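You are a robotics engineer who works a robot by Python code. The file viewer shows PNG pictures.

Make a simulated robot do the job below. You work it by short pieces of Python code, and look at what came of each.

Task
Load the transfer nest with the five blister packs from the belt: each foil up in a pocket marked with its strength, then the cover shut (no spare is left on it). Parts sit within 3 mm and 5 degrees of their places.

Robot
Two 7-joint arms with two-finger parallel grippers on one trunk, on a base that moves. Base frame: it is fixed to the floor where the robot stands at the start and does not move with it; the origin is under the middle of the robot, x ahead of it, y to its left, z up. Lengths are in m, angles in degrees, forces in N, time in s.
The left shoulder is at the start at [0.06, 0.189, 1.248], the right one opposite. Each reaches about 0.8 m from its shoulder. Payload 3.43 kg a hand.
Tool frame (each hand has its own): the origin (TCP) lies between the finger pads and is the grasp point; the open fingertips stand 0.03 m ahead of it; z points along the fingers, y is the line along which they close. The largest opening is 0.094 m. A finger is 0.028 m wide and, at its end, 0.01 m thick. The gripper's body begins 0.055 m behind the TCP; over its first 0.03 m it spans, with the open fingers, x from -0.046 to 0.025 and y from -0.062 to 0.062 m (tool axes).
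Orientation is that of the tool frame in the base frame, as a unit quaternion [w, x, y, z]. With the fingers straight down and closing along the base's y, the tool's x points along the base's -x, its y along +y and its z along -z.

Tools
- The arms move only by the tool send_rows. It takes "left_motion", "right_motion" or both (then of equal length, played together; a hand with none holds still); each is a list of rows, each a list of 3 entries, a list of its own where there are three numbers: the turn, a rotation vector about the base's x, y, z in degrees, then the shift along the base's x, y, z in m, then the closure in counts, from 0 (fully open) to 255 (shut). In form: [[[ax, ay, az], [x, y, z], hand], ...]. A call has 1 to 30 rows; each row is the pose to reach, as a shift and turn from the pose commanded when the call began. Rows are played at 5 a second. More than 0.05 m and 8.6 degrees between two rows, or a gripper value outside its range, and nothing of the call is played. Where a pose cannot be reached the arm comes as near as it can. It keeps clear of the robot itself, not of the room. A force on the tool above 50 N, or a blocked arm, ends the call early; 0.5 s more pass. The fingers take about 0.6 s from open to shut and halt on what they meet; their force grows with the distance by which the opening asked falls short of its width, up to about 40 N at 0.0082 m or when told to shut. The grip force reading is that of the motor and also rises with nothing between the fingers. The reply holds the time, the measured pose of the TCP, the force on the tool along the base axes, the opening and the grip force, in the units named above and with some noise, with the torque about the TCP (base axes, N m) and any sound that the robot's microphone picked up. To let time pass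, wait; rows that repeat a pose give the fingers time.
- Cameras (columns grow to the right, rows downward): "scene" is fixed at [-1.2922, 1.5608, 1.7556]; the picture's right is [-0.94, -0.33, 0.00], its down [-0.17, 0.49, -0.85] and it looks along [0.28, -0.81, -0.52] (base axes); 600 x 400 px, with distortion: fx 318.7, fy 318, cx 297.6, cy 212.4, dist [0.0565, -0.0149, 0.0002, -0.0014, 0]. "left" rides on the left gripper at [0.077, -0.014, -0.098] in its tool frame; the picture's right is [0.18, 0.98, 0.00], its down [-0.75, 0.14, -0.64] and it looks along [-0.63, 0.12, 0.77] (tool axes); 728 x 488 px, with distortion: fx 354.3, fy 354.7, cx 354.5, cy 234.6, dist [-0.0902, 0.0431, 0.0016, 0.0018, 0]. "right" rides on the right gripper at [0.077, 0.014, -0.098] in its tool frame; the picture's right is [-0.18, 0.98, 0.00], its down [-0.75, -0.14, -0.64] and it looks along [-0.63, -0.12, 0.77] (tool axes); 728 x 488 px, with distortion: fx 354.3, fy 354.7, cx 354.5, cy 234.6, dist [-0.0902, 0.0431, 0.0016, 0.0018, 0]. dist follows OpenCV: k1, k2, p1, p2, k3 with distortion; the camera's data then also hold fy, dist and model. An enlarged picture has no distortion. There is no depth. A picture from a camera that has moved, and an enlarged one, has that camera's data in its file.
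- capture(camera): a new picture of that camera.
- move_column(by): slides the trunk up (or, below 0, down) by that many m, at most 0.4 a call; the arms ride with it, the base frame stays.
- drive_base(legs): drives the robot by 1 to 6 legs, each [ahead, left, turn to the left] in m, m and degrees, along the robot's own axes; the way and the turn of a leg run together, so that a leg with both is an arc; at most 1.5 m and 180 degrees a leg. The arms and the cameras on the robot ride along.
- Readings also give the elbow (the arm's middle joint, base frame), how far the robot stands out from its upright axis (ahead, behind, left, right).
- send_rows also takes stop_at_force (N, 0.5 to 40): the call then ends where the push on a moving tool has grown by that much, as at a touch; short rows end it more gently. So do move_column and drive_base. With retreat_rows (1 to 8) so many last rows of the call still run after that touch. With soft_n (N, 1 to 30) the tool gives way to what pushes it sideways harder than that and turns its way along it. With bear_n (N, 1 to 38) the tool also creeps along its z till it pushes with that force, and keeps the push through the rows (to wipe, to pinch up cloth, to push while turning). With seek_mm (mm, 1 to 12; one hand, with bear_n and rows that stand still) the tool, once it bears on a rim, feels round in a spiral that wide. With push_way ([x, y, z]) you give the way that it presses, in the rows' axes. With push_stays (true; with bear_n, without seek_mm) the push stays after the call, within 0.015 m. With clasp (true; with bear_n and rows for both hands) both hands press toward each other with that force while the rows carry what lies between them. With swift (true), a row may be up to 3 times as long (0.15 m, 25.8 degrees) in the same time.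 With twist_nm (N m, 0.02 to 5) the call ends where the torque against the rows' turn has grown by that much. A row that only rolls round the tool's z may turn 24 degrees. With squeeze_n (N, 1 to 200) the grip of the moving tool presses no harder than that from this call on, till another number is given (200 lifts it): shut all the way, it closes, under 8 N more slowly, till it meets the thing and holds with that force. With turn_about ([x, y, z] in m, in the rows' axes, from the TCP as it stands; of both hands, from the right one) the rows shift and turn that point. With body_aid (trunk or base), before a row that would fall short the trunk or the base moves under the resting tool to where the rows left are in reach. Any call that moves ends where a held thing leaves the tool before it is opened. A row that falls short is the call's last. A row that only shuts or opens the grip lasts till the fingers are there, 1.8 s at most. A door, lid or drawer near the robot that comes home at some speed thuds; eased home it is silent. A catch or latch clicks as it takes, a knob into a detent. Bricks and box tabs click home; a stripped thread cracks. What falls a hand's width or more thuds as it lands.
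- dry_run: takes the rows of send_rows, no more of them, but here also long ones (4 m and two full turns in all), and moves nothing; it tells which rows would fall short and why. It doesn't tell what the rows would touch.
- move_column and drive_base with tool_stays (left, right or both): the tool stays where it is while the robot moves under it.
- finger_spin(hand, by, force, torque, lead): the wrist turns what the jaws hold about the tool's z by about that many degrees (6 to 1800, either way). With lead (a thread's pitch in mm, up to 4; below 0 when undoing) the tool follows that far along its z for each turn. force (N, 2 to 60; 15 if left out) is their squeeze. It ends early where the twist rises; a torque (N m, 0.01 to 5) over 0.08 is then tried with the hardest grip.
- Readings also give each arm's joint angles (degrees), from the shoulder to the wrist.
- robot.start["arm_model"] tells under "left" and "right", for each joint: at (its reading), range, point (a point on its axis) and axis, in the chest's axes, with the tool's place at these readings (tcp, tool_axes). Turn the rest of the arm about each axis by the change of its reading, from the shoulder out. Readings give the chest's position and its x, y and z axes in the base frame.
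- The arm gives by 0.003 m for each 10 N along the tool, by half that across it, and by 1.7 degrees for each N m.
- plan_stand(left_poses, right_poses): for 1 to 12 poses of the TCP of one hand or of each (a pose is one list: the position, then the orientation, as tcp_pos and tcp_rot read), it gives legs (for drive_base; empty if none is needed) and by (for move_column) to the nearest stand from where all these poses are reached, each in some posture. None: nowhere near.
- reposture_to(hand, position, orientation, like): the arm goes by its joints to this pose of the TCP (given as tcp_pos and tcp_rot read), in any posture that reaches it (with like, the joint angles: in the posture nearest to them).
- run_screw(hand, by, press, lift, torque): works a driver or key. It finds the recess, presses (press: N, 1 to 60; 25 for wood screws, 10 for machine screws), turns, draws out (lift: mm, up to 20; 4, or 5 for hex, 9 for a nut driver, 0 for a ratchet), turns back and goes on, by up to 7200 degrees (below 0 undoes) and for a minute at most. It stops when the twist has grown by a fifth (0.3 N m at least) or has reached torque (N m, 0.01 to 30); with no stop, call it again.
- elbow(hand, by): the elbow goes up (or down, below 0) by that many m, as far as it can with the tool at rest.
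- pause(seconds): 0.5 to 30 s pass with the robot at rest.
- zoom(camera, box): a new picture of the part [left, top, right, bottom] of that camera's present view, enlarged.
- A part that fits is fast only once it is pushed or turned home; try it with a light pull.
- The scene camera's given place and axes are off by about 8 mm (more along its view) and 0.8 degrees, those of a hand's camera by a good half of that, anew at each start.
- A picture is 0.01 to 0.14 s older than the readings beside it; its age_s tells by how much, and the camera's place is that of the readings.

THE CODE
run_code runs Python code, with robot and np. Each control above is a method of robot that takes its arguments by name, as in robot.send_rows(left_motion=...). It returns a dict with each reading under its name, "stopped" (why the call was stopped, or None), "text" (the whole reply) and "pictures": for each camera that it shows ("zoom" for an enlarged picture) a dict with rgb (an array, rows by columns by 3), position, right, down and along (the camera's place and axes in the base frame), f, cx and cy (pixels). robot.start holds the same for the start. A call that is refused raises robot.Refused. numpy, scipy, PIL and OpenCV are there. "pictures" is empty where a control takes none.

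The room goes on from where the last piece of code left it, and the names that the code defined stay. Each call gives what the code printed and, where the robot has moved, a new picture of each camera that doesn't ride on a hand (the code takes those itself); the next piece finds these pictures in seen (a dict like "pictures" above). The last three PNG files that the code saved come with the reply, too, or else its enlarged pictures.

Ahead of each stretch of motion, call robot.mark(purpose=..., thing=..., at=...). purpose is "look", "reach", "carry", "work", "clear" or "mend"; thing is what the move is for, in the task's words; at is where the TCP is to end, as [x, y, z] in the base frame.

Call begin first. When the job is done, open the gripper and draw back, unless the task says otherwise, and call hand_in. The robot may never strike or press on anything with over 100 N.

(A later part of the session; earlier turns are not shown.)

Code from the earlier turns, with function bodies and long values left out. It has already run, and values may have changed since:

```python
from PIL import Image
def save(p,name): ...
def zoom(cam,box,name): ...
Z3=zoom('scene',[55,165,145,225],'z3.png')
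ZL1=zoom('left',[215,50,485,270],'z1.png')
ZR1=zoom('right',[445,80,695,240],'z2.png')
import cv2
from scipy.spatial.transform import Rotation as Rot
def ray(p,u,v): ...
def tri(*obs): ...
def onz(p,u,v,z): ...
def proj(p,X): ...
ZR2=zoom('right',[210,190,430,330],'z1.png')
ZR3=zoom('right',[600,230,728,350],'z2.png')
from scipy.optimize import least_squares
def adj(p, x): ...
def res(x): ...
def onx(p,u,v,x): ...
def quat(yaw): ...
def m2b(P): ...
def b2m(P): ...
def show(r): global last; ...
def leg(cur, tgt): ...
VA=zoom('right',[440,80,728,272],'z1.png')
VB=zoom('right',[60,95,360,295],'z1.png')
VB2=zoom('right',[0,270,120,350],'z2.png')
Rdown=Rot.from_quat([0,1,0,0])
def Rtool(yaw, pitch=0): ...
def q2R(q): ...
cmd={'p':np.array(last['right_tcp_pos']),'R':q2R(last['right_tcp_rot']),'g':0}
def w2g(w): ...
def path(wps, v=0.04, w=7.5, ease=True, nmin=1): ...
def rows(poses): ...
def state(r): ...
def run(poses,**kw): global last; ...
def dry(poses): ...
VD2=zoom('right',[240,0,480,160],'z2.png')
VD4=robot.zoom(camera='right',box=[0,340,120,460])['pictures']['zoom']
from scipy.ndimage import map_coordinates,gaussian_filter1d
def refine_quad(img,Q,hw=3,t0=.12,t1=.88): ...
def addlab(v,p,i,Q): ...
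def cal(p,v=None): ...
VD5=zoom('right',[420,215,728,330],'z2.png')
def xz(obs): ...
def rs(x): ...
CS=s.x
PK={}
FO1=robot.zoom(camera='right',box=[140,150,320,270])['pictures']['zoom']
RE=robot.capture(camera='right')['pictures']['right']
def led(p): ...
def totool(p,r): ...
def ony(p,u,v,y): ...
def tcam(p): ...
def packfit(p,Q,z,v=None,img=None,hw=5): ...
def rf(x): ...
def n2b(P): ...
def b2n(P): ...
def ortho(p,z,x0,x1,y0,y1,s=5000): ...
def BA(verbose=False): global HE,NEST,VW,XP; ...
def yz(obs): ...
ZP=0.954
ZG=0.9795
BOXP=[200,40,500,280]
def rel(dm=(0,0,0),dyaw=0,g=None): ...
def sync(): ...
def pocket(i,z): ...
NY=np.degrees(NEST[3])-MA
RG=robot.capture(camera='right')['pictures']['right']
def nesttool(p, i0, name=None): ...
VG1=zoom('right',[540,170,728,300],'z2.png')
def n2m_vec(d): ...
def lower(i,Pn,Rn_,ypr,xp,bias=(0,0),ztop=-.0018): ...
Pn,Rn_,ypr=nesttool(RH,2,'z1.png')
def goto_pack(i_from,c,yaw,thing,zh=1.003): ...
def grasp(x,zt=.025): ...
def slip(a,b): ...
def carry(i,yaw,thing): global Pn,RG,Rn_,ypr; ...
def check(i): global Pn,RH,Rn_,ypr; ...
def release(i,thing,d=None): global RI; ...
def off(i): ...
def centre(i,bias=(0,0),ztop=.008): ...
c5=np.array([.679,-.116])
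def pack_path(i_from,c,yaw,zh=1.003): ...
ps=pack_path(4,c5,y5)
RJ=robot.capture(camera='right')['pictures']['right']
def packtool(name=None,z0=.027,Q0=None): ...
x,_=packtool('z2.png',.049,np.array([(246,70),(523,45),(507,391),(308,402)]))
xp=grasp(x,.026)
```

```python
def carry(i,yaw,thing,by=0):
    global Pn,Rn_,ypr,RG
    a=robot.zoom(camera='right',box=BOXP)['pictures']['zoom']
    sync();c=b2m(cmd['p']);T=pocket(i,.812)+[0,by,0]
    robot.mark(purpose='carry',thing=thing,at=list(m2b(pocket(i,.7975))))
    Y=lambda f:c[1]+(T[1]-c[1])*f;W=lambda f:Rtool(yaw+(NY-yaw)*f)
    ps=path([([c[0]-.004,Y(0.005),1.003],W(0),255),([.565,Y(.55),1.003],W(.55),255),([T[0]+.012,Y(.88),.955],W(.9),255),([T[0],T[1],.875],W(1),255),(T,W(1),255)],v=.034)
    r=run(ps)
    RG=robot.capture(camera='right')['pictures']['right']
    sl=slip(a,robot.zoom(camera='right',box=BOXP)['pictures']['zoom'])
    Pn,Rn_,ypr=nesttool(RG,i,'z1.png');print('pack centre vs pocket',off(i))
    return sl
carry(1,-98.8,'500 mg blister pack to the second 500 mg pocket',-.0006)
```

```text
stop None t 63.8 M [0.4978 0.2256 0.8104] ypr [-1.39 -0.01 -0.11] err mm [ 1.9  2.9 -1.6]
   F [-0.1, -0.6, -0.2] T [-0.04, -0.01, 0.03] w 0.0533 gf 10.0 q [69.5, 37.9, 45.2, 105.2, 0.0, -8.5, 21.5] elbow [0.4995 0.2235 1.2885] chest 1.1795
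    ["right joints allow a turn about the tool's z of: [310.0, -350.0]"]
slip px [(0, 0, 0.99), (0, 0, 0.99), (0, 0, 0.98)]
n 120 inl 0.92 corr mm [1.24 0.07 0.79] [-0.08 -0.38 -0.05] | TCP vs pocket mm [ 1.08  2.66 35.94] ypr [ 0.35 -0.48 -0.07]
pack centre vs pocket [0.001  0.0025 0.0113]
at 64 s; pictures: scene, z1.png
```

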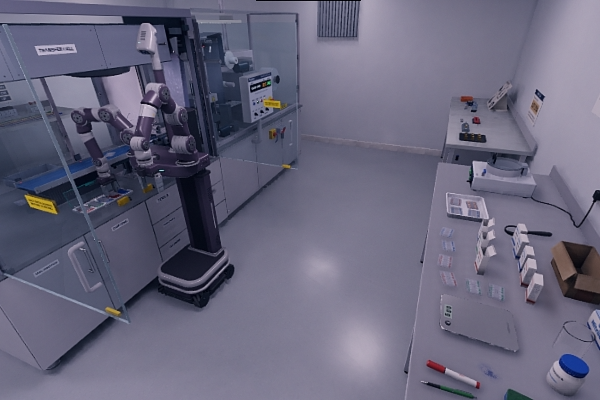

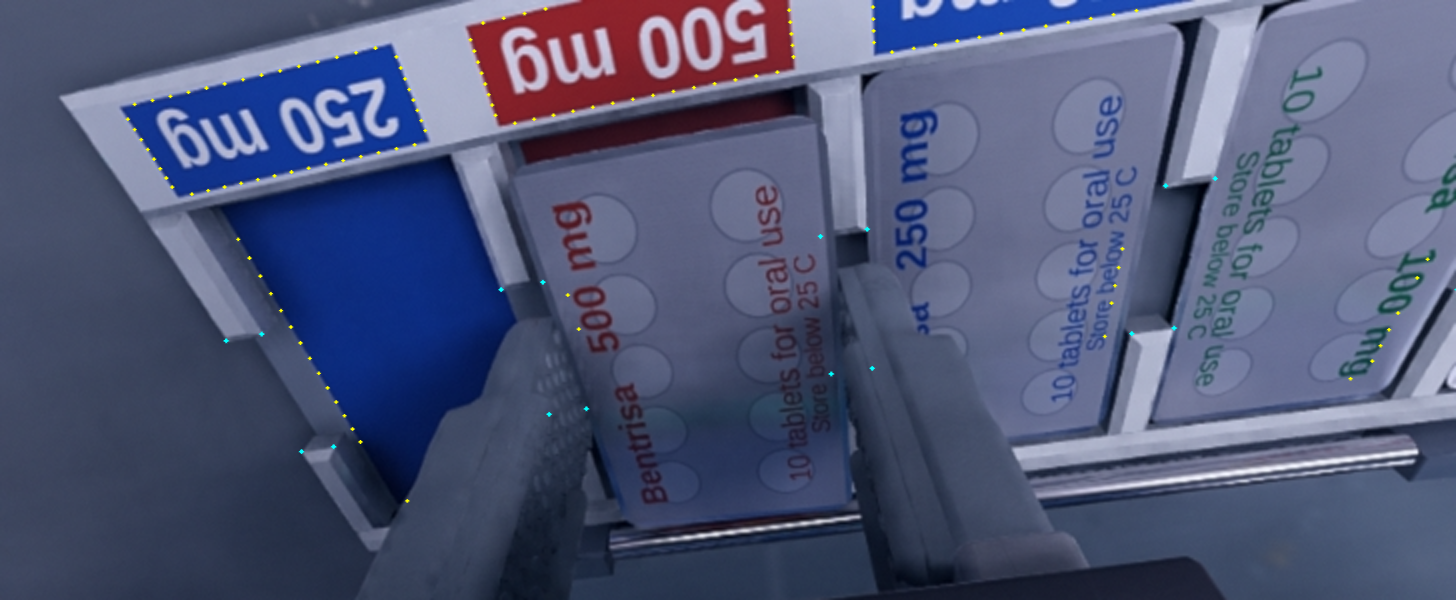

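```python
FILLED={2,3,4}
def nesttool(p,i0,name=None):
    c=tcam(p);cb=cal(p);im=p['rgb'].astype(float)
    Rcb=np.array([cb['right'],cb['down'],cb['along']]).T;Rct=np.array([c['right'],c['down'],c['along']]).T
    Rn=Rot.from_euler('z',NEST[3]).as_matrix()
    Rtb=Rcb@Rct.T;ptb=cb['position']-Rtb@c['position']
    R0_=Rot.from_matrix(Rn.T@Rtb);p0=b2n(ptb);cy=b2n(cb['position'])[1];S=[]
    for i in range(5):
        y=(i-2)*.065;free=i not in FILLED and i!=i0
        for t in np.linspace(-.023,.023,14):
            S+=[([-.0079,y+t,0],[-1,0,0],i),([.0079,y+t,0],[1,0,0],i)]+([([.0965,y+t,-.0086],[1,0,0],i)] if free else [])
        for sy in(1,-1):
            for t in np.linspace(-.006,.006,8): S.append(([t,y+sy*.0259,0],[0,sy,0],i))
            if free and sy*(y+sy*.026-cy)>0:
                for t in np.linspace(.02,.092,18): S.append(([t,y+sy*.026,-.0086],[0,sy,0],i))
    A=np.array([s[0] for s in S]);N=np.array([s[1] for s in S],float);I=np.array([s[2] for s in S])
    T=lambda x,P:(Rot.from_rotvec([0,0,x[3]])*R0_).inv().apply(P-p0-x[:3])
    x=np.zeros(4);ch=[2,0,2,1,0];low=[0,1,0,0,1]
    for hw in(6,2.5):
        U=proj(c,T(x,A));tn=proj(c,T(x,A+1e-3*np.cross(N,[0,0,1])))-U;tn/=np.linalg.norm(tn,axis=1)[:,None];n=np.c_[-tn[:,1],tn[:,0]]
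        n*=np.sign((n*(proj(c,T(x,A+1e-3*N))-U)).sum(1))[:,None]
        ss=np.arange(-hw,hw+.01,.05);E=U.copy();ok=np.zeros(len(A),bool)
        for k,(u,nn) in enumerate(zip(U,n)):
            if not(3<u[0]<724 and 3<u[1]<300):continue
            Pp=u+ss[:,None]*nn;pr=map_coordinates(im[...,low[I[k]]],[Pp[:,1],Pp[:,0]],order=1,mode='nearest');gr=gaussian_filter1d(pr,14,order=1,mode='nearest');j=np.argmax(gr)
            E[k]=u+ss[j]*nn;a=E[k]-2*nn;b=E[k]+2*nn
            ca,cbb=[np.array([map_coordinates(im[...,q],[[w[1]],[w[0]]],order=1,mode='nearest')[0] for q in range(3)]) for w in(a,b)]
            ok[k]=ca[ch[I[k]]]>1.5*ca[low[I[k]]] and cbb[low[I[k]]]-ca[low[I[k]]]>20 and 8<j<len(ss)-9
        s=least_squares(lambda x:((proj(c,T(x,A[ok]))-E[ok])*n[ok]).sum(1),x,x_scale=.01,loss='cauchy',f_scale=hw/6);x=s.x
    P=p0+x[:3];R=Rot.from_rotvec([0,0,x[3]])*R0_;ypr=(R*Rdown.inv()).as_euler('ZYX',degrees=True)
    print('n',ok.sum(),'inl',(np.abs(s.fun)<.6).mean().round(2),'corr mm',(x[:3]*1000).round(2),np.degrees(x[3:]).round(2),'| TCP vs pocket mm',((P-[.0545,(i0-2)*.065,0])*1000).round(2),'ypr',ypr.round(2))
    if name: Image.fromarray(cv2.resize(p['rgb'][:300],None,fx=2,fy=2,interpolation=cv2.INTER_CUBIC)).save(name)
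    return P,R,ypr
a=check(1)
r=centre(1,(0,-.0006),.0075)
```

```text
n 106 inl 0.97 corr mm [1.46 0.03 0.57] [-0.05] | TCP vs pocket mm [ 1.3   2.62 35.72] ypr [ 0.36 -0.1   0.01]
pack centre vs pocket [0.0011 0.0025 0.0111]
stop None t 64.6 M [0.4959 0.2217 0.8073] ypr [-1.84 -0.01 -0.11] err mm [ 1.3  2.1 -1.1]
   F [0.0, 0.4, -0.1] T [0.01, 0.01, -0.01] w 0.0533 gf 10.6 q [70.1, 38.4, 45.6, 105.1, 0.0, -9.2, 21.4] elbow [0.5023 0.225  1.2857] chest 1.1795
    ["right joints allow a turn about the tool's z of: [150.0, -350.0]"]
n 110 inl 0.93 corr mm [-0.72 -0.3  -0.09] [0.05] | TCP vs pocket mm [-0.51 -1.17 32.92] ypr [-0.16 -0.07  0.02]
pack centre vs pocket [-0.0007 -0.0013  0.0083]
at 65 s; pictures: scene, z1.png, z2.png
```

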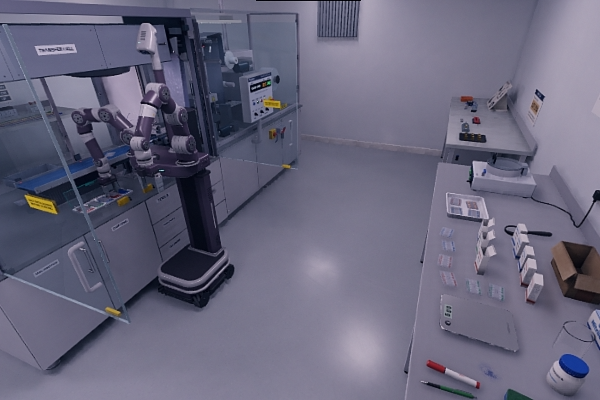

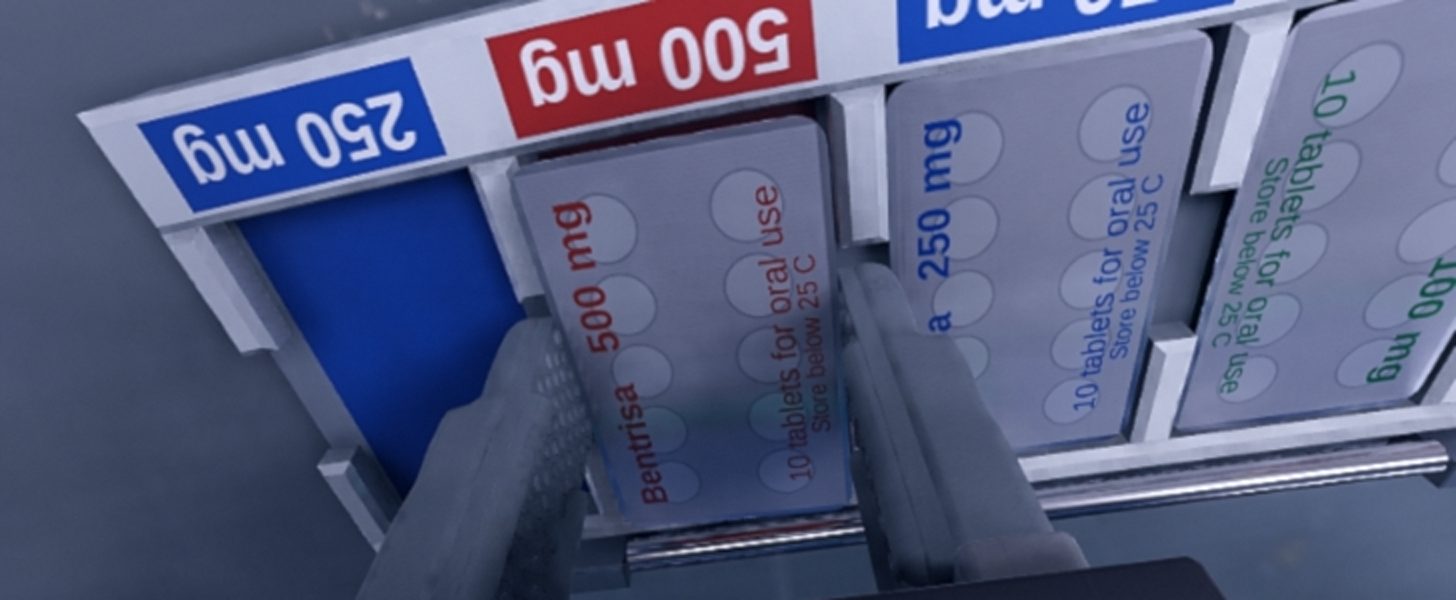

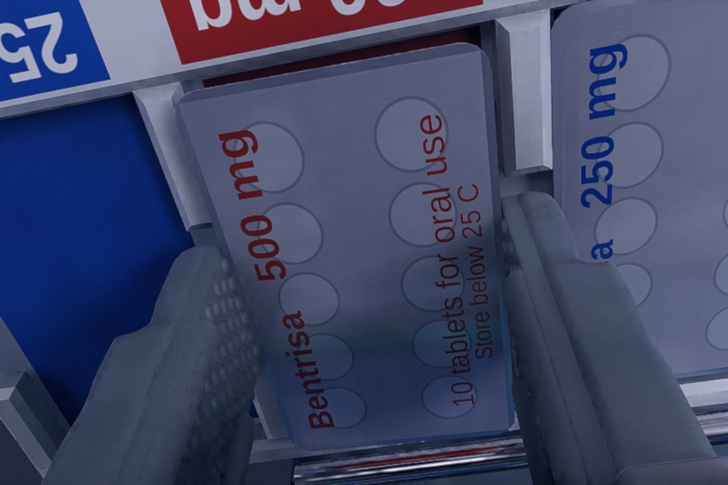

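```python
r=lower(1,Pn,Rn_,ypr,xp,bias=(-.0001,-.0007),ztop=-.0011);slip(a,check(1))
```

```text
shift [ 0.0007  0.0006 -0.0094] yaw 0.12157824879395955
stop stopped in row 7 (right hand): the force on the tool changed by as much as was asked; the commanded pose now lies on the row's line, as far along as the tool got t 66.6 M [0.4945 0.2204 0.7998] ypr [-1.84 -0.01 -0.23] err mm [-0.8  0.2  0.8]
   F [0.3, 0.3, 0.2] T [0.01, 0.02, 0.05] w 0.0533 gf 10.6 q [70.1, 39.8, 46.0, 103.9, 0.2, -9.7, 21.3] elbow [0.5035 0.223  1.2772] chest 1.1795
    ["right joints allow a turn about the tool's z of: [150.0, -350.0]", "stopped in row 7 (right hand): the force on the tool changed by as much as was asked; the commanded pose now lies on the row's line, as far along as the tool got"]
n 112 inl 0.9 corr mm [ 0.9  -0.08 -0.07] [-0.09] | TCP vs pocket mm [-0.98 -1.31 25.34] ypr [-0.15  0.03 -0.08]
pack centre vs pocket [-0.0013 -0.0015  0.0007]
slip px [(0, 0, 1.0), (0, 0, 1.0), (0, 0, 0.99)]
at 67 s; pictures: scene, z1.png, z2.png
```

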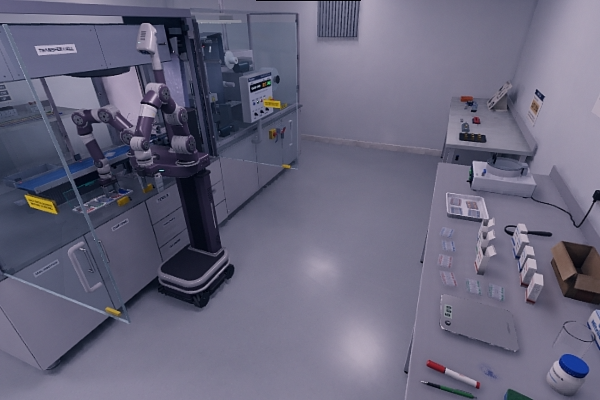

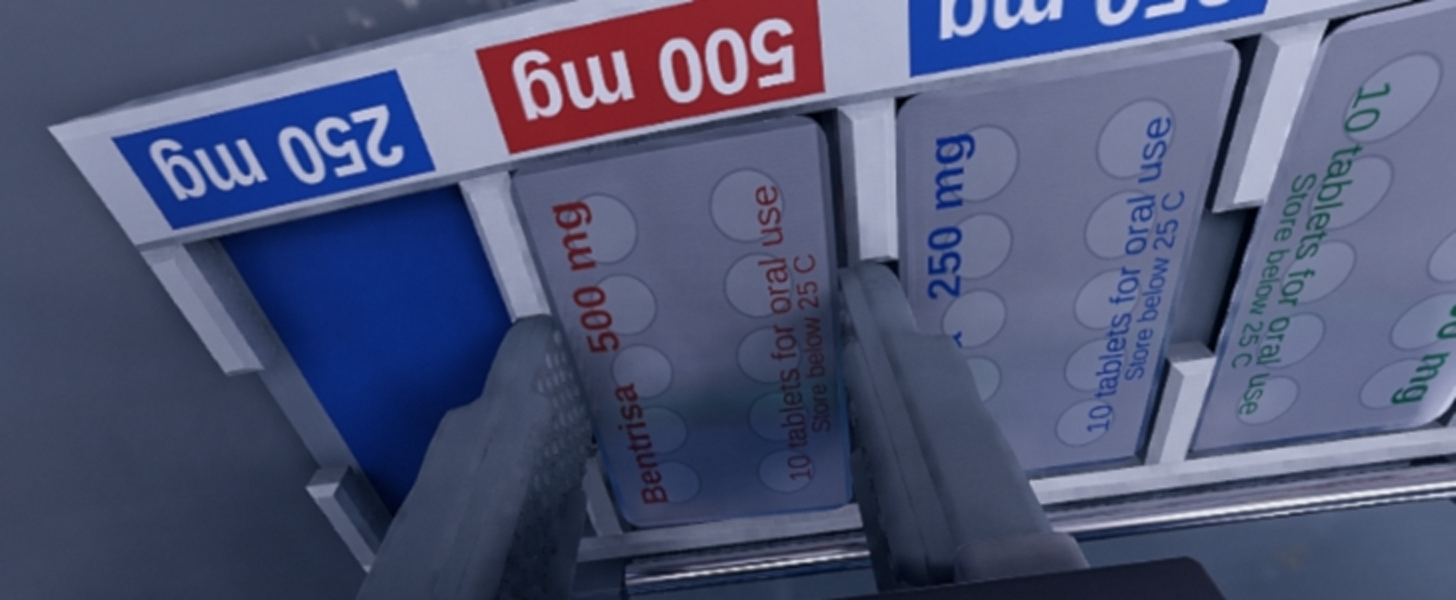

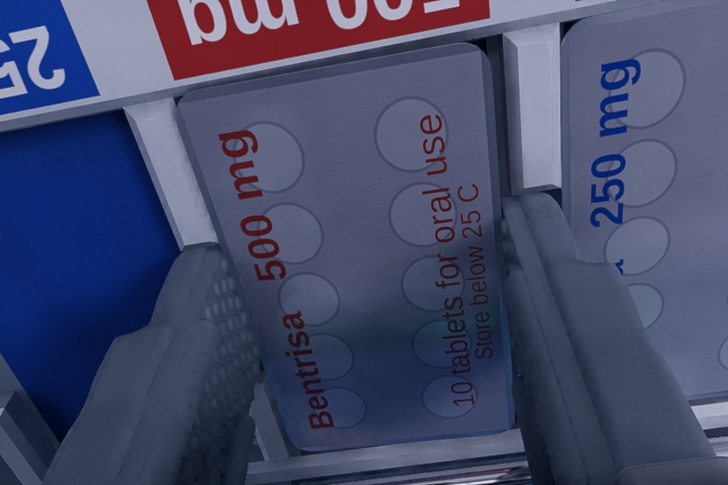

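```python
r=run([rel((.0013,.0013,0)),rel((.0013,.0013,-.0007)),rel((.0013,.0013,-.0017))],stop_at_force=4);slip(a,check(1))
```

```text
stop stopped in row 3 (right hand): the force on the tool changed by as much as was asked; the commanded pose now lies on the row's line, as far along as the tool got t 68.1 M [0.4976 0.2229 0.7982] ypr [-1.84 -0.01 -0.23] err mm [1.7 1.1 0.1]
   F [-0.7, 1.1, 0.9] T [-0.01, 0.03, -0.01] w 0.0533 gf 9.9 q [69.9, 40.4, 45.7, 103.1, 0.2, -9.3, 21.4] elbow [0.5037 0.2227 1.2744] chest 1.1795
    ["right joints allow a turn about the tool's z of: [150.0, -350.0]", "stopped in row 3 (right hand): the force on the tool changed by as much as was asked; the commanded pose now lies on the row's line, as far along as the tool got"]
n 106 inl 0.88 corr mm [ 0.19 -0.16  0.35] [-0.04] | TCP vs pocket mm [ 1.59  0.61 23.21] ypr [-0.14  0.05 -0.01]
pack centre vs pocket [ 0.0013  0.0004 -0.0014]
slip px [(0, 0, 0.99), (0, 0, 1.0), (0, 0, 0.99)]
at 68 s; pictures: scene, z1.png, z2.png
```

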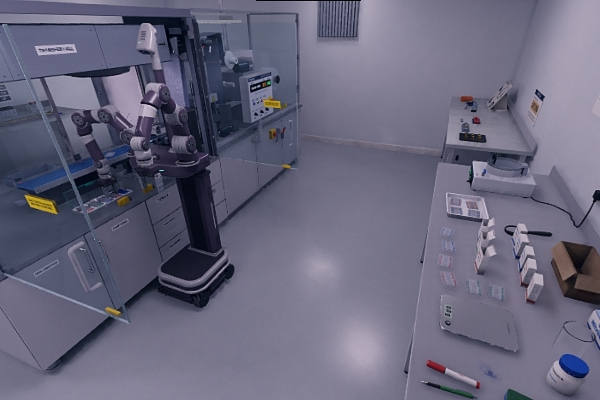

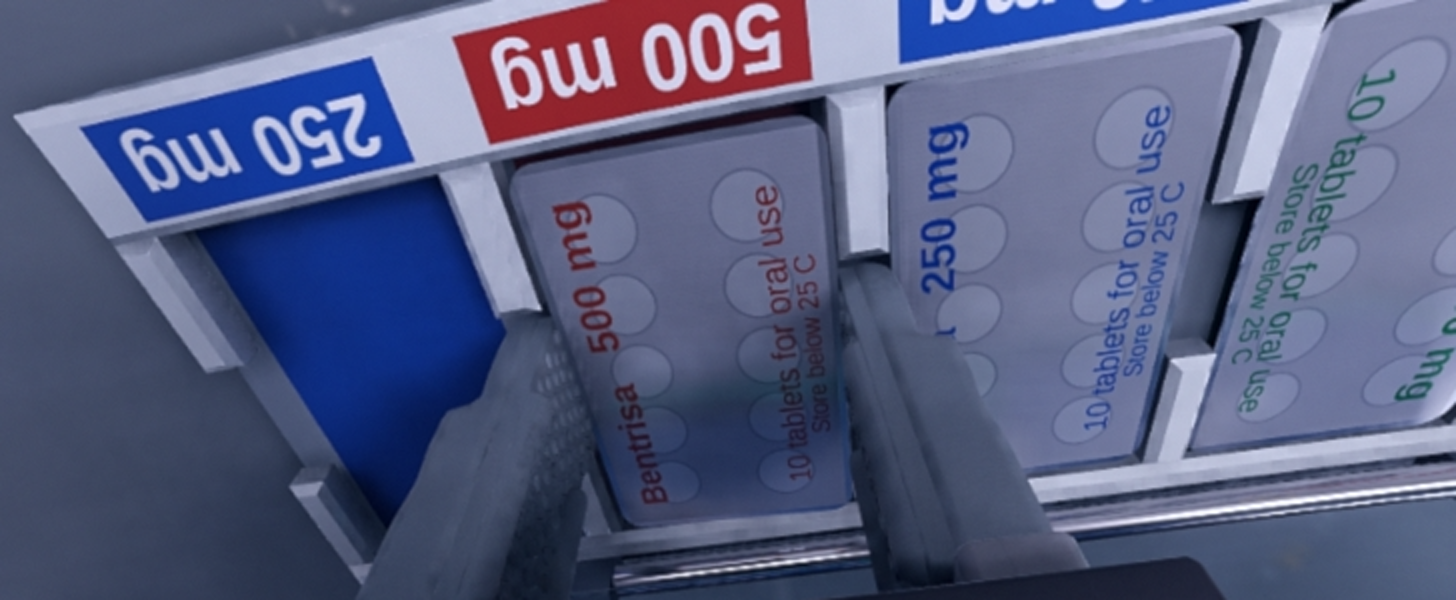

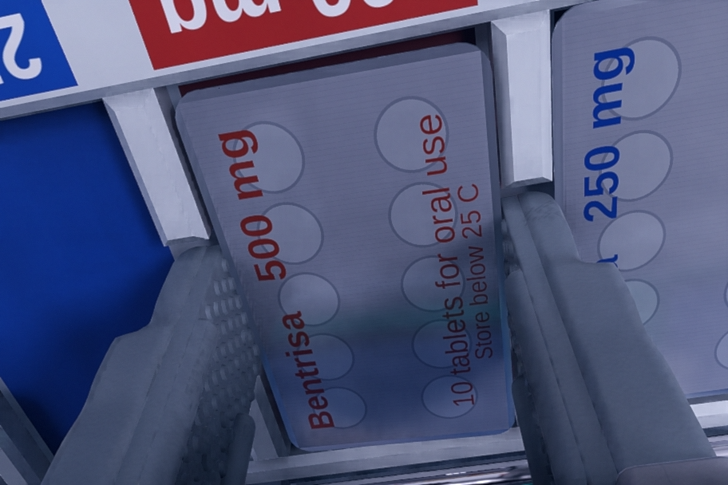

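```python
VI=release(1,'500 mg blister pack in the second pocket',(-.0005,-.0007,0));FILLED.add(1)
```

```text
stop None t 70.2 M [0.4965 0.2221 0.8326] ypr [-1.84 -0.01 -0.23] err mm [-0.5 -0.1  0.4]
   F [-0.1, -0.2, 0.4] T [0.02, 0.0, 0.01] w 0.0574 gf 0.0 q [70.0, 33.5, 44.4, 108.7, 0.3, -6.6, 21.2] elbow [0.494  0.2211 1.3114] chest 1.1795
    ["right joints allow a turn about the tool's z of: [150.0, -350.0]"]
at 70 s; pictures: scene, z1.png, z2.png
```

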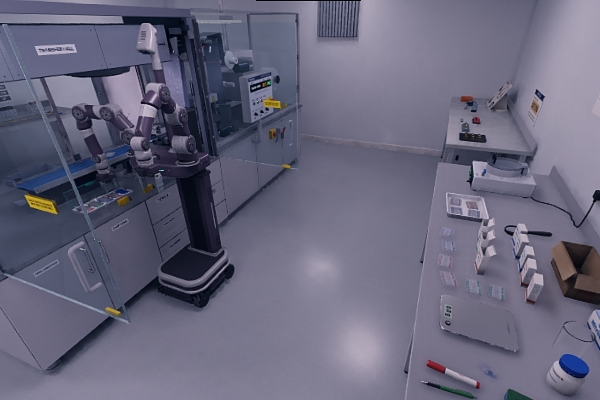

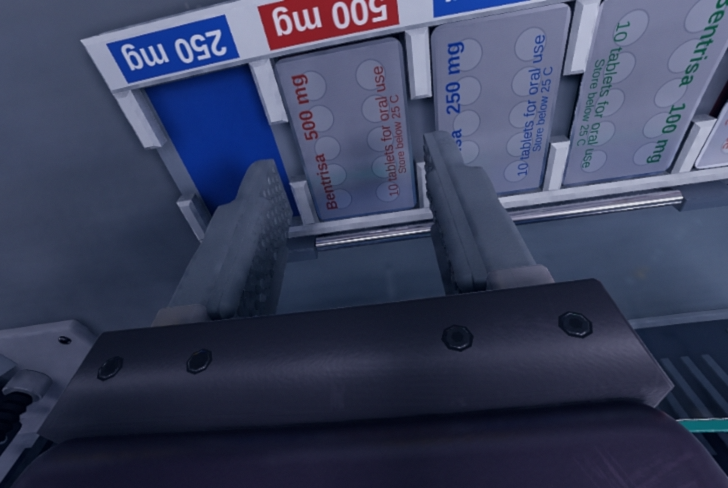

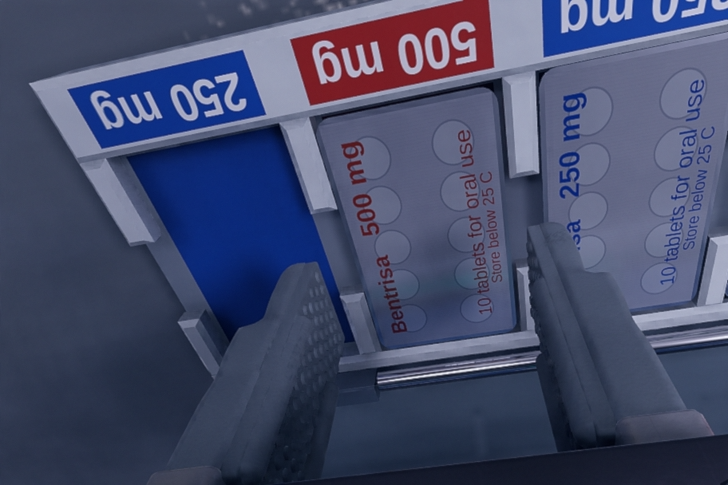

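```python
A_,B_=[b2m(onz(cal(VD4,'D'),u,v,ZP)) for u,v in[(80,206),(14,323)]];e=(B_-A_)/np.linalg.norm(B_-A_)
c4=(A_+B_)/2+.027*np.array([-e[1],e[0],0]);y4=np.degrees(np.arctan2(e[1],e[0]));print(c4,y4,np.linalg.norm(B_-A_),PK['p4'])
assert np.linalg.norm(c4[:2]-PK['p4'][:2])<.015
ps=pack_path(1,c4,y4)
robot.mark(purpose='reach',thing='last 250 mg blister pack on the belt',at=list(m2b([c4[0],c4[1],ZG])))
r=run(ps)
RJ=robot.capture(camera='right')['pictures']['right'];save(RJ,'right.png')
x,_=packtool('z2.png',.049)
```

```text
[0.6972 0.0081 0.954 ] -53.66670668118136 0.08463931789311148 [0.6944 0.0108 0.9575]
stop None t 73.7 M [0.695  0.0065 1.0025] ypr [-53.64   0.07   0.36] err mm [-2.2 -1.6 -0.5]
   F [0.6, 0.4, -0.6] T [0.0, -0.02, 0.0] w 0.0672 gf 0.1 q [106.5, 39.2, 10.7, 86.7, 0.4, 43.1, 36.6] elbow [0.4883 0.068  1.3828] chest 1.1838
    ["right joints allow a turn about the tool's z of: [130.0, -210.0]"]
pack in tool mm [-0.52  1.95 48.15] deg [ 0.33  0.13 -0.01] inliers 1.0
at 74 s; pictures: scene, right.png, z2.png
```

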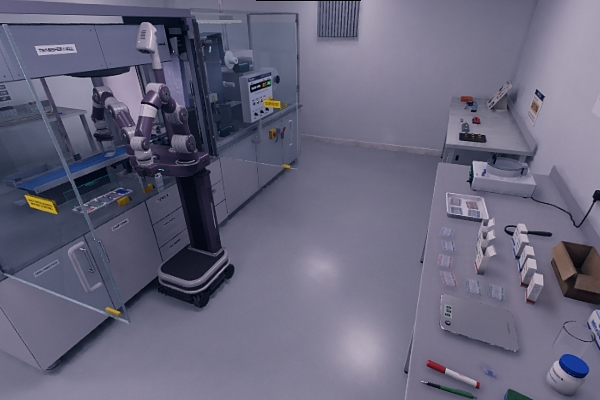

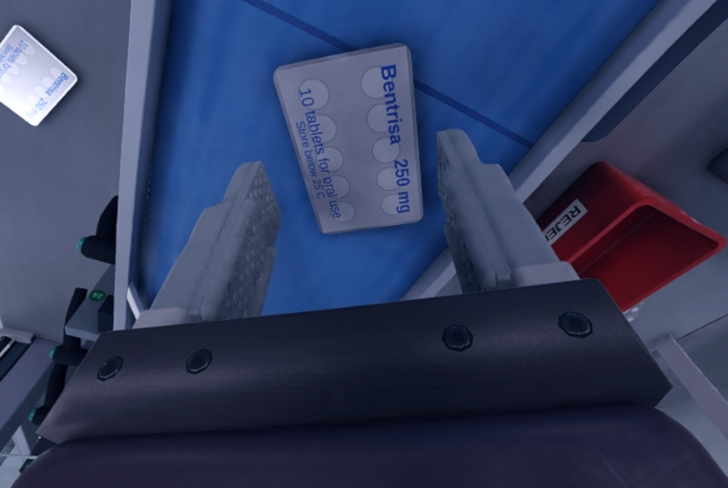

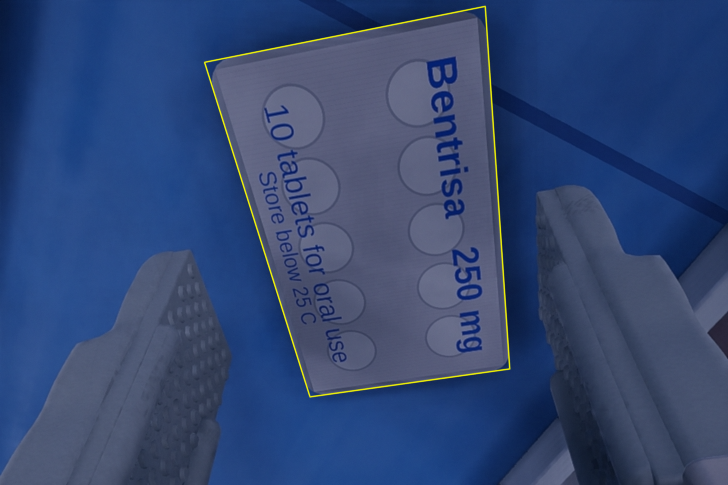

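```python
xp=grasp(x,.0255)
```

```text
shift [ 0.0021  0.0009 -0.0226] 0.20714575299817609
stop None t 75.7 M [0.6984 0.0077 0.9805] ypr [-53.23  -0.05   0.16] err mm [-0.9 -1.3  0.1]
   F [0.6, 0.1, 0.0] T [-0.03, 0.04, -0.03] w 0.0672 gf 0.1 q [106.1, 41.8, 11.7, 85.6, 0.3, 40.7, 36.5] elbow [0.4997 0.0622 1.3692] chest 1.1838
    ["right joints allow a turn about the tool's z of: [130.0, -210.0]"]
pack in tool mm [-0.29 -1.85 25.55] deg [0.25 0.07 0.54] inliers 0.99
stop None t 77.1 M [0.6971 0.0065 0.981 ] ypr [-53.13   0.21   0.15] err mm [-0.9 -1.2  0.7]
   F [0.3, -0.3, -0.4] T [0.0, 0.01, -0.01] w 0.0533 gf 10.8 q [106.2, 41.8, 11.7, 85.6, 0.3, 41.0, 36.5] elbow [0.4986 0.0632 1.3689] chest 1.1838
    ["right joints allow a turn about the tool's z of: [130.0, -210.0]"]
pack in tool mm [-0.7  -0.13 24.25] deg [ 2.47 -0.07 -0.2 ] inliers 0.98
at 77 s; pictures: scene, z1.png
```

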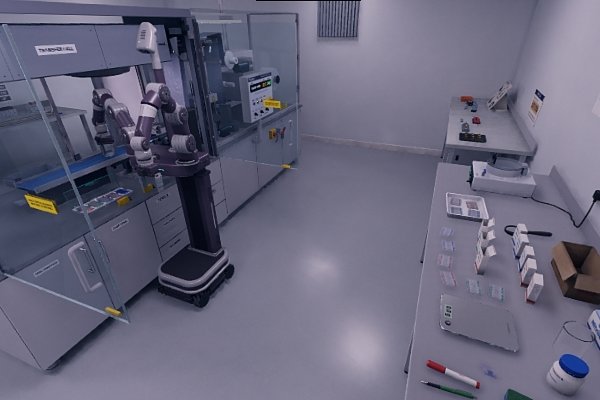

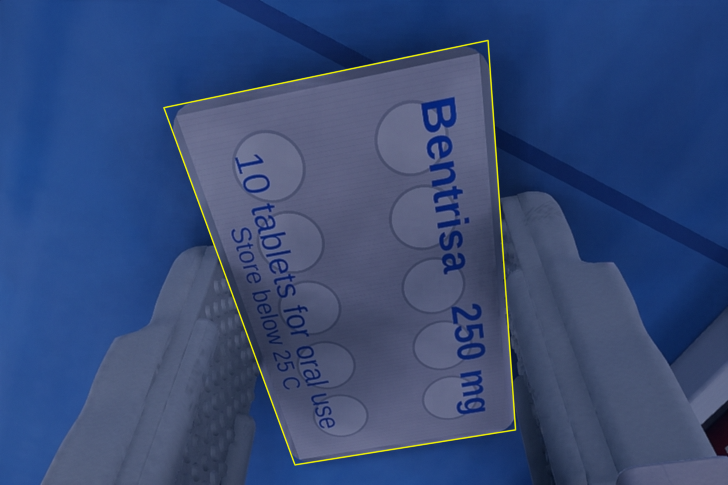

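```python
carry(0,-53.1,'last 250 mg blister pack to the right-end 250 mg pocket',-.0012)
```

```text
stop None t 81.1 M [0.4955 0.1564 0.8092] ypr [-1.85 -0.1   0.23] err mm [ 1.6 -0.6 -2.8]
   F [0.3, -0.4, 0.1] T [-0.01, 0.03, 0.0] w 0.0533 gf 10.7 q [84.9, 33.1, 53.7, 102.5, -0.7, -9.5, 7.3] elbow [0.5058 0.1571 1.2878] chest 1.1805
    ["right joints allow a turn about the tool's z of: [160.0, -340.0]"]
slip px [(0, 0, 0.97), (0, 0, 0.99), (0, 0, 0.94)]
n 42 inl 1.0 corr mm [0.02 1.1  0.03] [-0.07] | TCP vs pocket mm [ 1.6  -0.05 35.08] ypr [-0.12 -0.17  0.03]
pack centre vs pocket [ 0.0024 -0.0002  0.0108]
at 81 s; pictures: scene, z1.png
```

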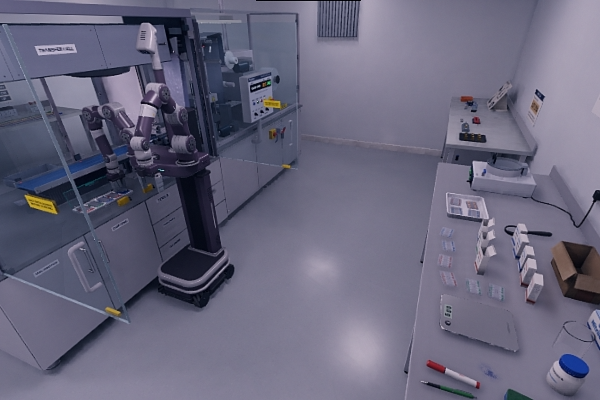

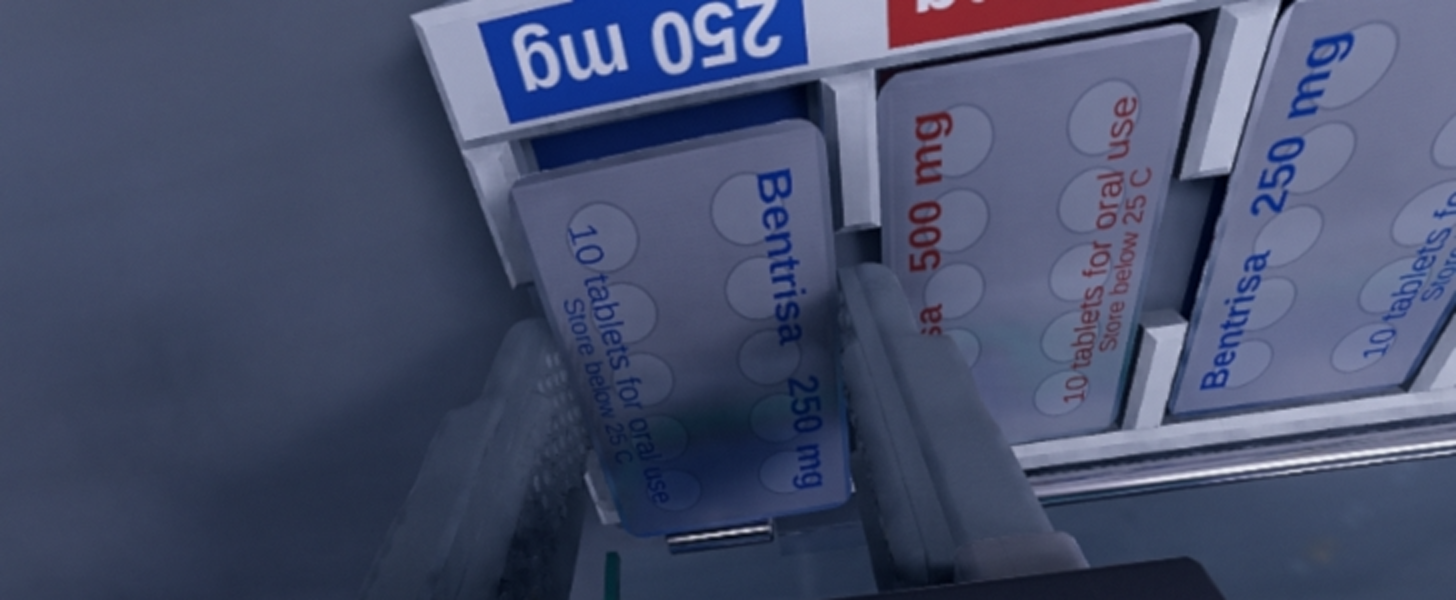

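```python
a=robot.zoom(camera='right',box=BOXP)['pictures']['zoom']
r=lower(0,Pn,Rn_,ypr,xp,bias=(.0006,-.0004),ztop=-.0009);slip(a,check(0))
```

```text
shift [-0.0018 -0.0002 -0.0117] yaw -0.07976505472368414
stop None t 83.0 M [0.4927 0.1578 0.7994] ypr [-1.85 -0.22  0.24] err mm [ 0.6  0.9 -0.9]
   F [0.3, -0.2, -0.9] T [0.03, 0.01, -0.01] w 0.0533 gf 11.0 q [84.7, 35.1, 54.4, 101.0, -0.6, -10.6, 7.4] elbow [0.5058 0.1559 1.2787] chest 1.1805
    ["right joints allow a turn about the tool's z of: [160.0, -340.0]"]
n 55 inl 1.0 corr mm [ 0.55  1.15 -0.55] [0.02] | TCP vs pocket mm [-0.55  0.36 24.46] ypr [-0.08 -0.16  0.08]
pack centre vs pocket [0.0002 0.0003 0.0002]
slip px [(0, 0, 0.99), (0, 0, 1.0), (0, 0, 0.98)]
at 83 s; pictures: scene, z1.png, z2.png
```

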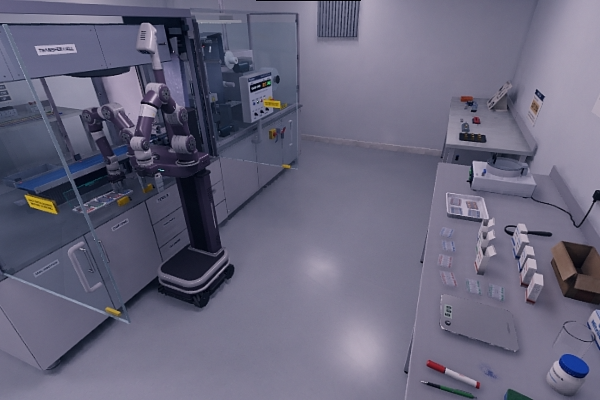

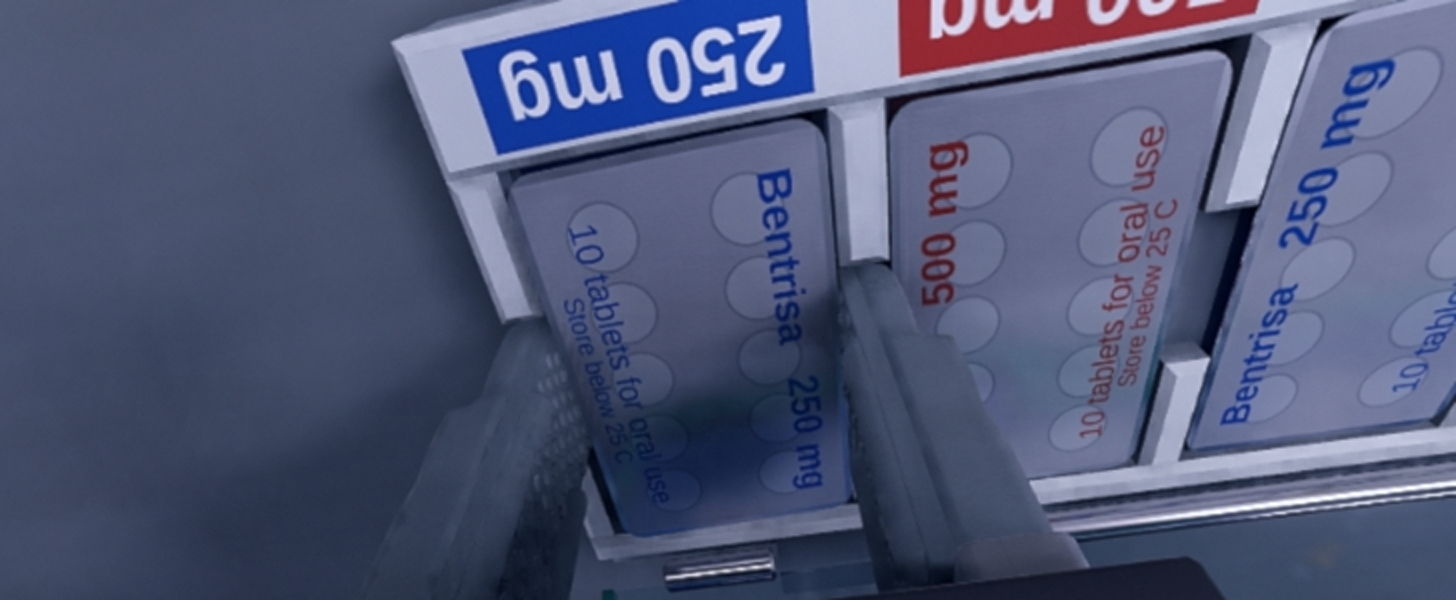

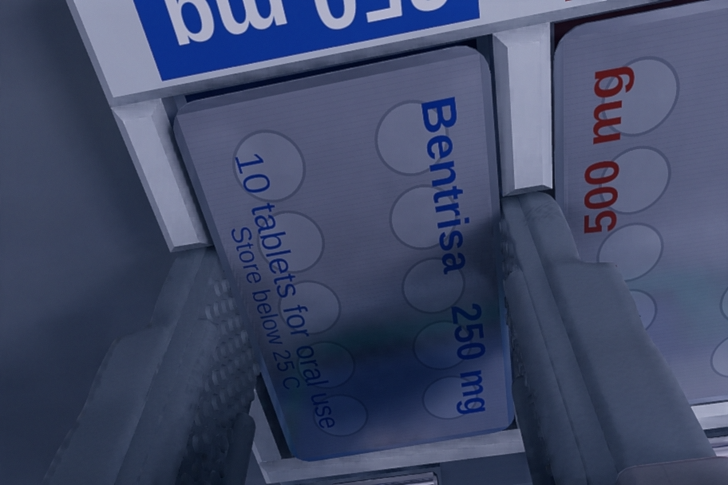

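```python
VI=release(0,'last 250 mg blister pack in the right-end pocket',(0,-.0004,-.001));FILLED.add(0)
VK=zoom('right',[500,150,728,488],'z3.png')
```

```text
stop None t 85.3 M [0.4942 0.1564 0.8336] ypr [-1.85 -0.22  0.24] err mm [ 2.1 -0.1  0.3]
   F [0.1, 0.5, 0.5] T [0.03, 0.0, 0.01] w 0.0575 gf 0.1 q [84.9, 28.2, 52.8, 106.8, -0.7, -8.0, 7.2] elbow [0.494  0.1553 1.3105] chest 1.1805
    ["right joints allow a turn about the tool's z of: [160.0, -340.0]"]
at 85 s; pictures: scene, z1.png, z2.png, z3.png
```

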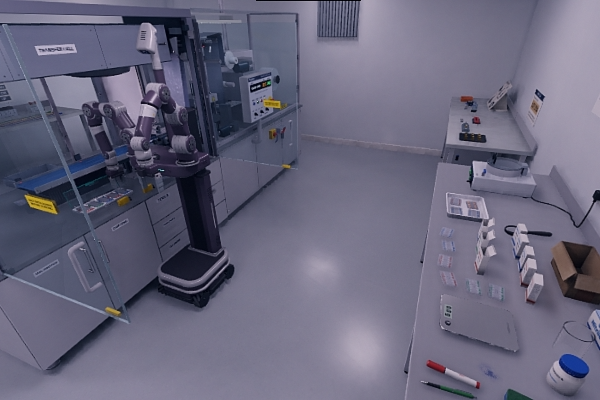

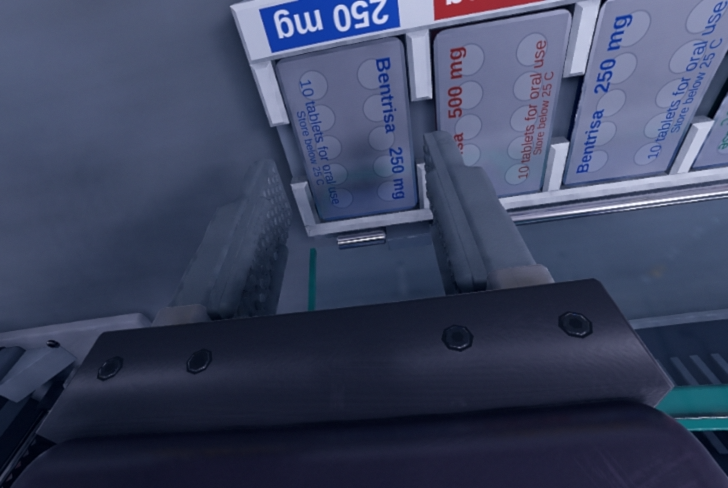

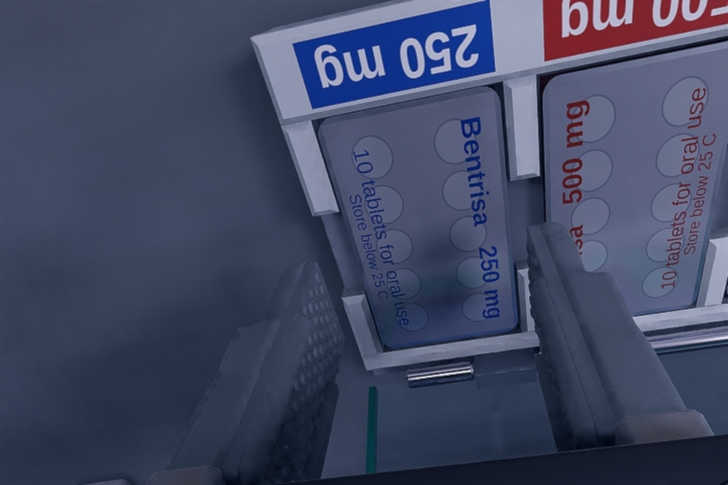

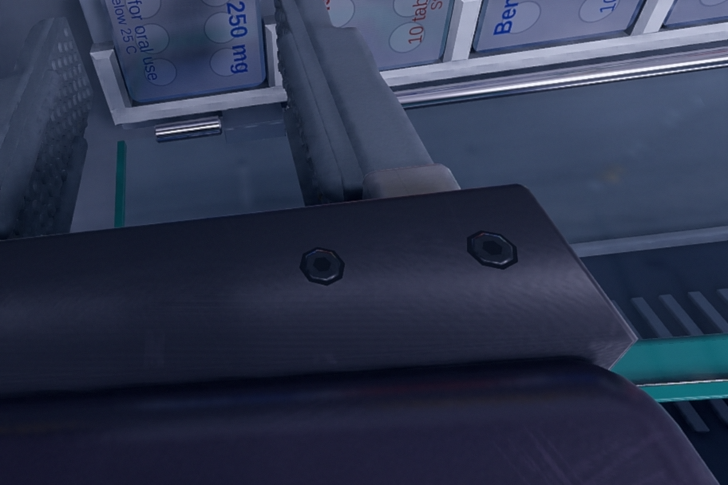

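```python
def ncam(p,v=None):
    q=cal(p,v);R=Rot.from_euler('z',NEST[3]).as_matrix().T;q['position']=b2n(q['position'])
    for k in('right','down','along'):q[k]=R@q[k]
    return q
def nxz(obs):
    A=[];b=[]
    for p,u,v in obs:
        o,d=ray(p,u,v);n=np.array([-d[2],d[0]]);n/=np.linalg.norm(n);A.append(n);b.append(n@o[[0,2]])
    x=np.linalg.lstsq(np.array(A),np.array(b),rcond=None)[0];return x,np.array(A)@x-b
print('hinge',nxz([(ncam(VG1),370,180),(ncam(VD2,'D'),547,378),(ncam(ZR1,'0'),533,270),(ncam(VA,'A'),545,279),(ncam(VB,'B'),190,207),(ncam(VK),188,130)]))
print('edge inner',nxz([(ncam(VK),700,379),(ncam(FO1,'D'),715,285)]),'edge outer',nxz([(ncam(VK),700,398),(ncam(FO1,'D'),715,309),(ncam(ZR1,'0'),600,400),(ncam(VB,'B'),120,345)]))
print('tab low inner',nxz([(ncam(VK),700,335),(ncam(FO1,'D'),600,270)]))
for u,v in[(670,263),(692,315),(689,357),(674,320)]:
    print((u,v),[ony(ncam(FO1,'D'),u,v,y)[[0,2]] for y in(.025,.03)])
print('tab outer',nxz([(ncam(FO1,'D'),600,365),(ncam(adj(Z3,CS-HE)),235,129)]))
print('belt frame lower edge',xz([(cal(VD5,'D'),60,242),(cal(ZR3,'0'),400,55),(cal(VB2,'B'),600,55)]),'rail outer top',xz([(cal(VD4,'D'),200,68),(cal(ZR2,'0'),400,320),(cal(VB2,'B'),400,106)]))
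def crop(p,b,s): return cv2.resize(p['rgb'][b[1]:b[3],b[0]:b[2]],None,fx=s,fy=s,interpolation=cv2.INTER_CUBIC)
def br(a): return np.clip(a.astype(float)*1.8,0,255).astype(np.uint8)
Image.fromarray(br(np.vstack([crop(FO1,(528,240,728,390),4),crop(Z3,(180,90,280,155),8)]))).save('z1.png')
Image.fromarray(br(np.vstack([crop(ZL1,(260,370,393,445),6),crop(RE,(0,0,133,70),6)]))).save('z2.png')
Z11=zoom('scene',[65,165,145,220],'z3.png')
```

```text
hinge (array([0.1097, 0.0043]), array([-0.0003,  0.0007, -0.001 , -0.0004,  0.0002,  0.0009]))
edge inner (array([0.1335, 0.0995]), array([0., 0.])) edge outer (array([0.1365, 0.1033]), array([ 0.0003, -0.0001,  0.0007, -0.0008]))
tab low inner (array([0.1347, 0.0881]), array([0., 0.]))
(670, 263) [array([0.1456, 0.0734]), array([0.133, 0.091])]
(692, 315) [array([0.1649, 0.068 ]), array([0.1509, 0.086 ])]
(689, 357) [array([0.1672, 0.0803]), array([0.153 , 0.0975])]
(674, 320) [array([0.1539, 0.0832]), array([0.1406, 0.1001])]
tab outer (array([0.1681, 0.0786]), array([-0., -0.]))
belt frame lower edge (array([0.5981, 0.9264]), array([ 0.0003, -0.0002, -0.0001])) rail outer top (array([0.6041, 0.9545]), array([-0.0007,  0.0004,  0.0004]))
at 85 s; pictures: z1.png, z2.png, z3.png
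```

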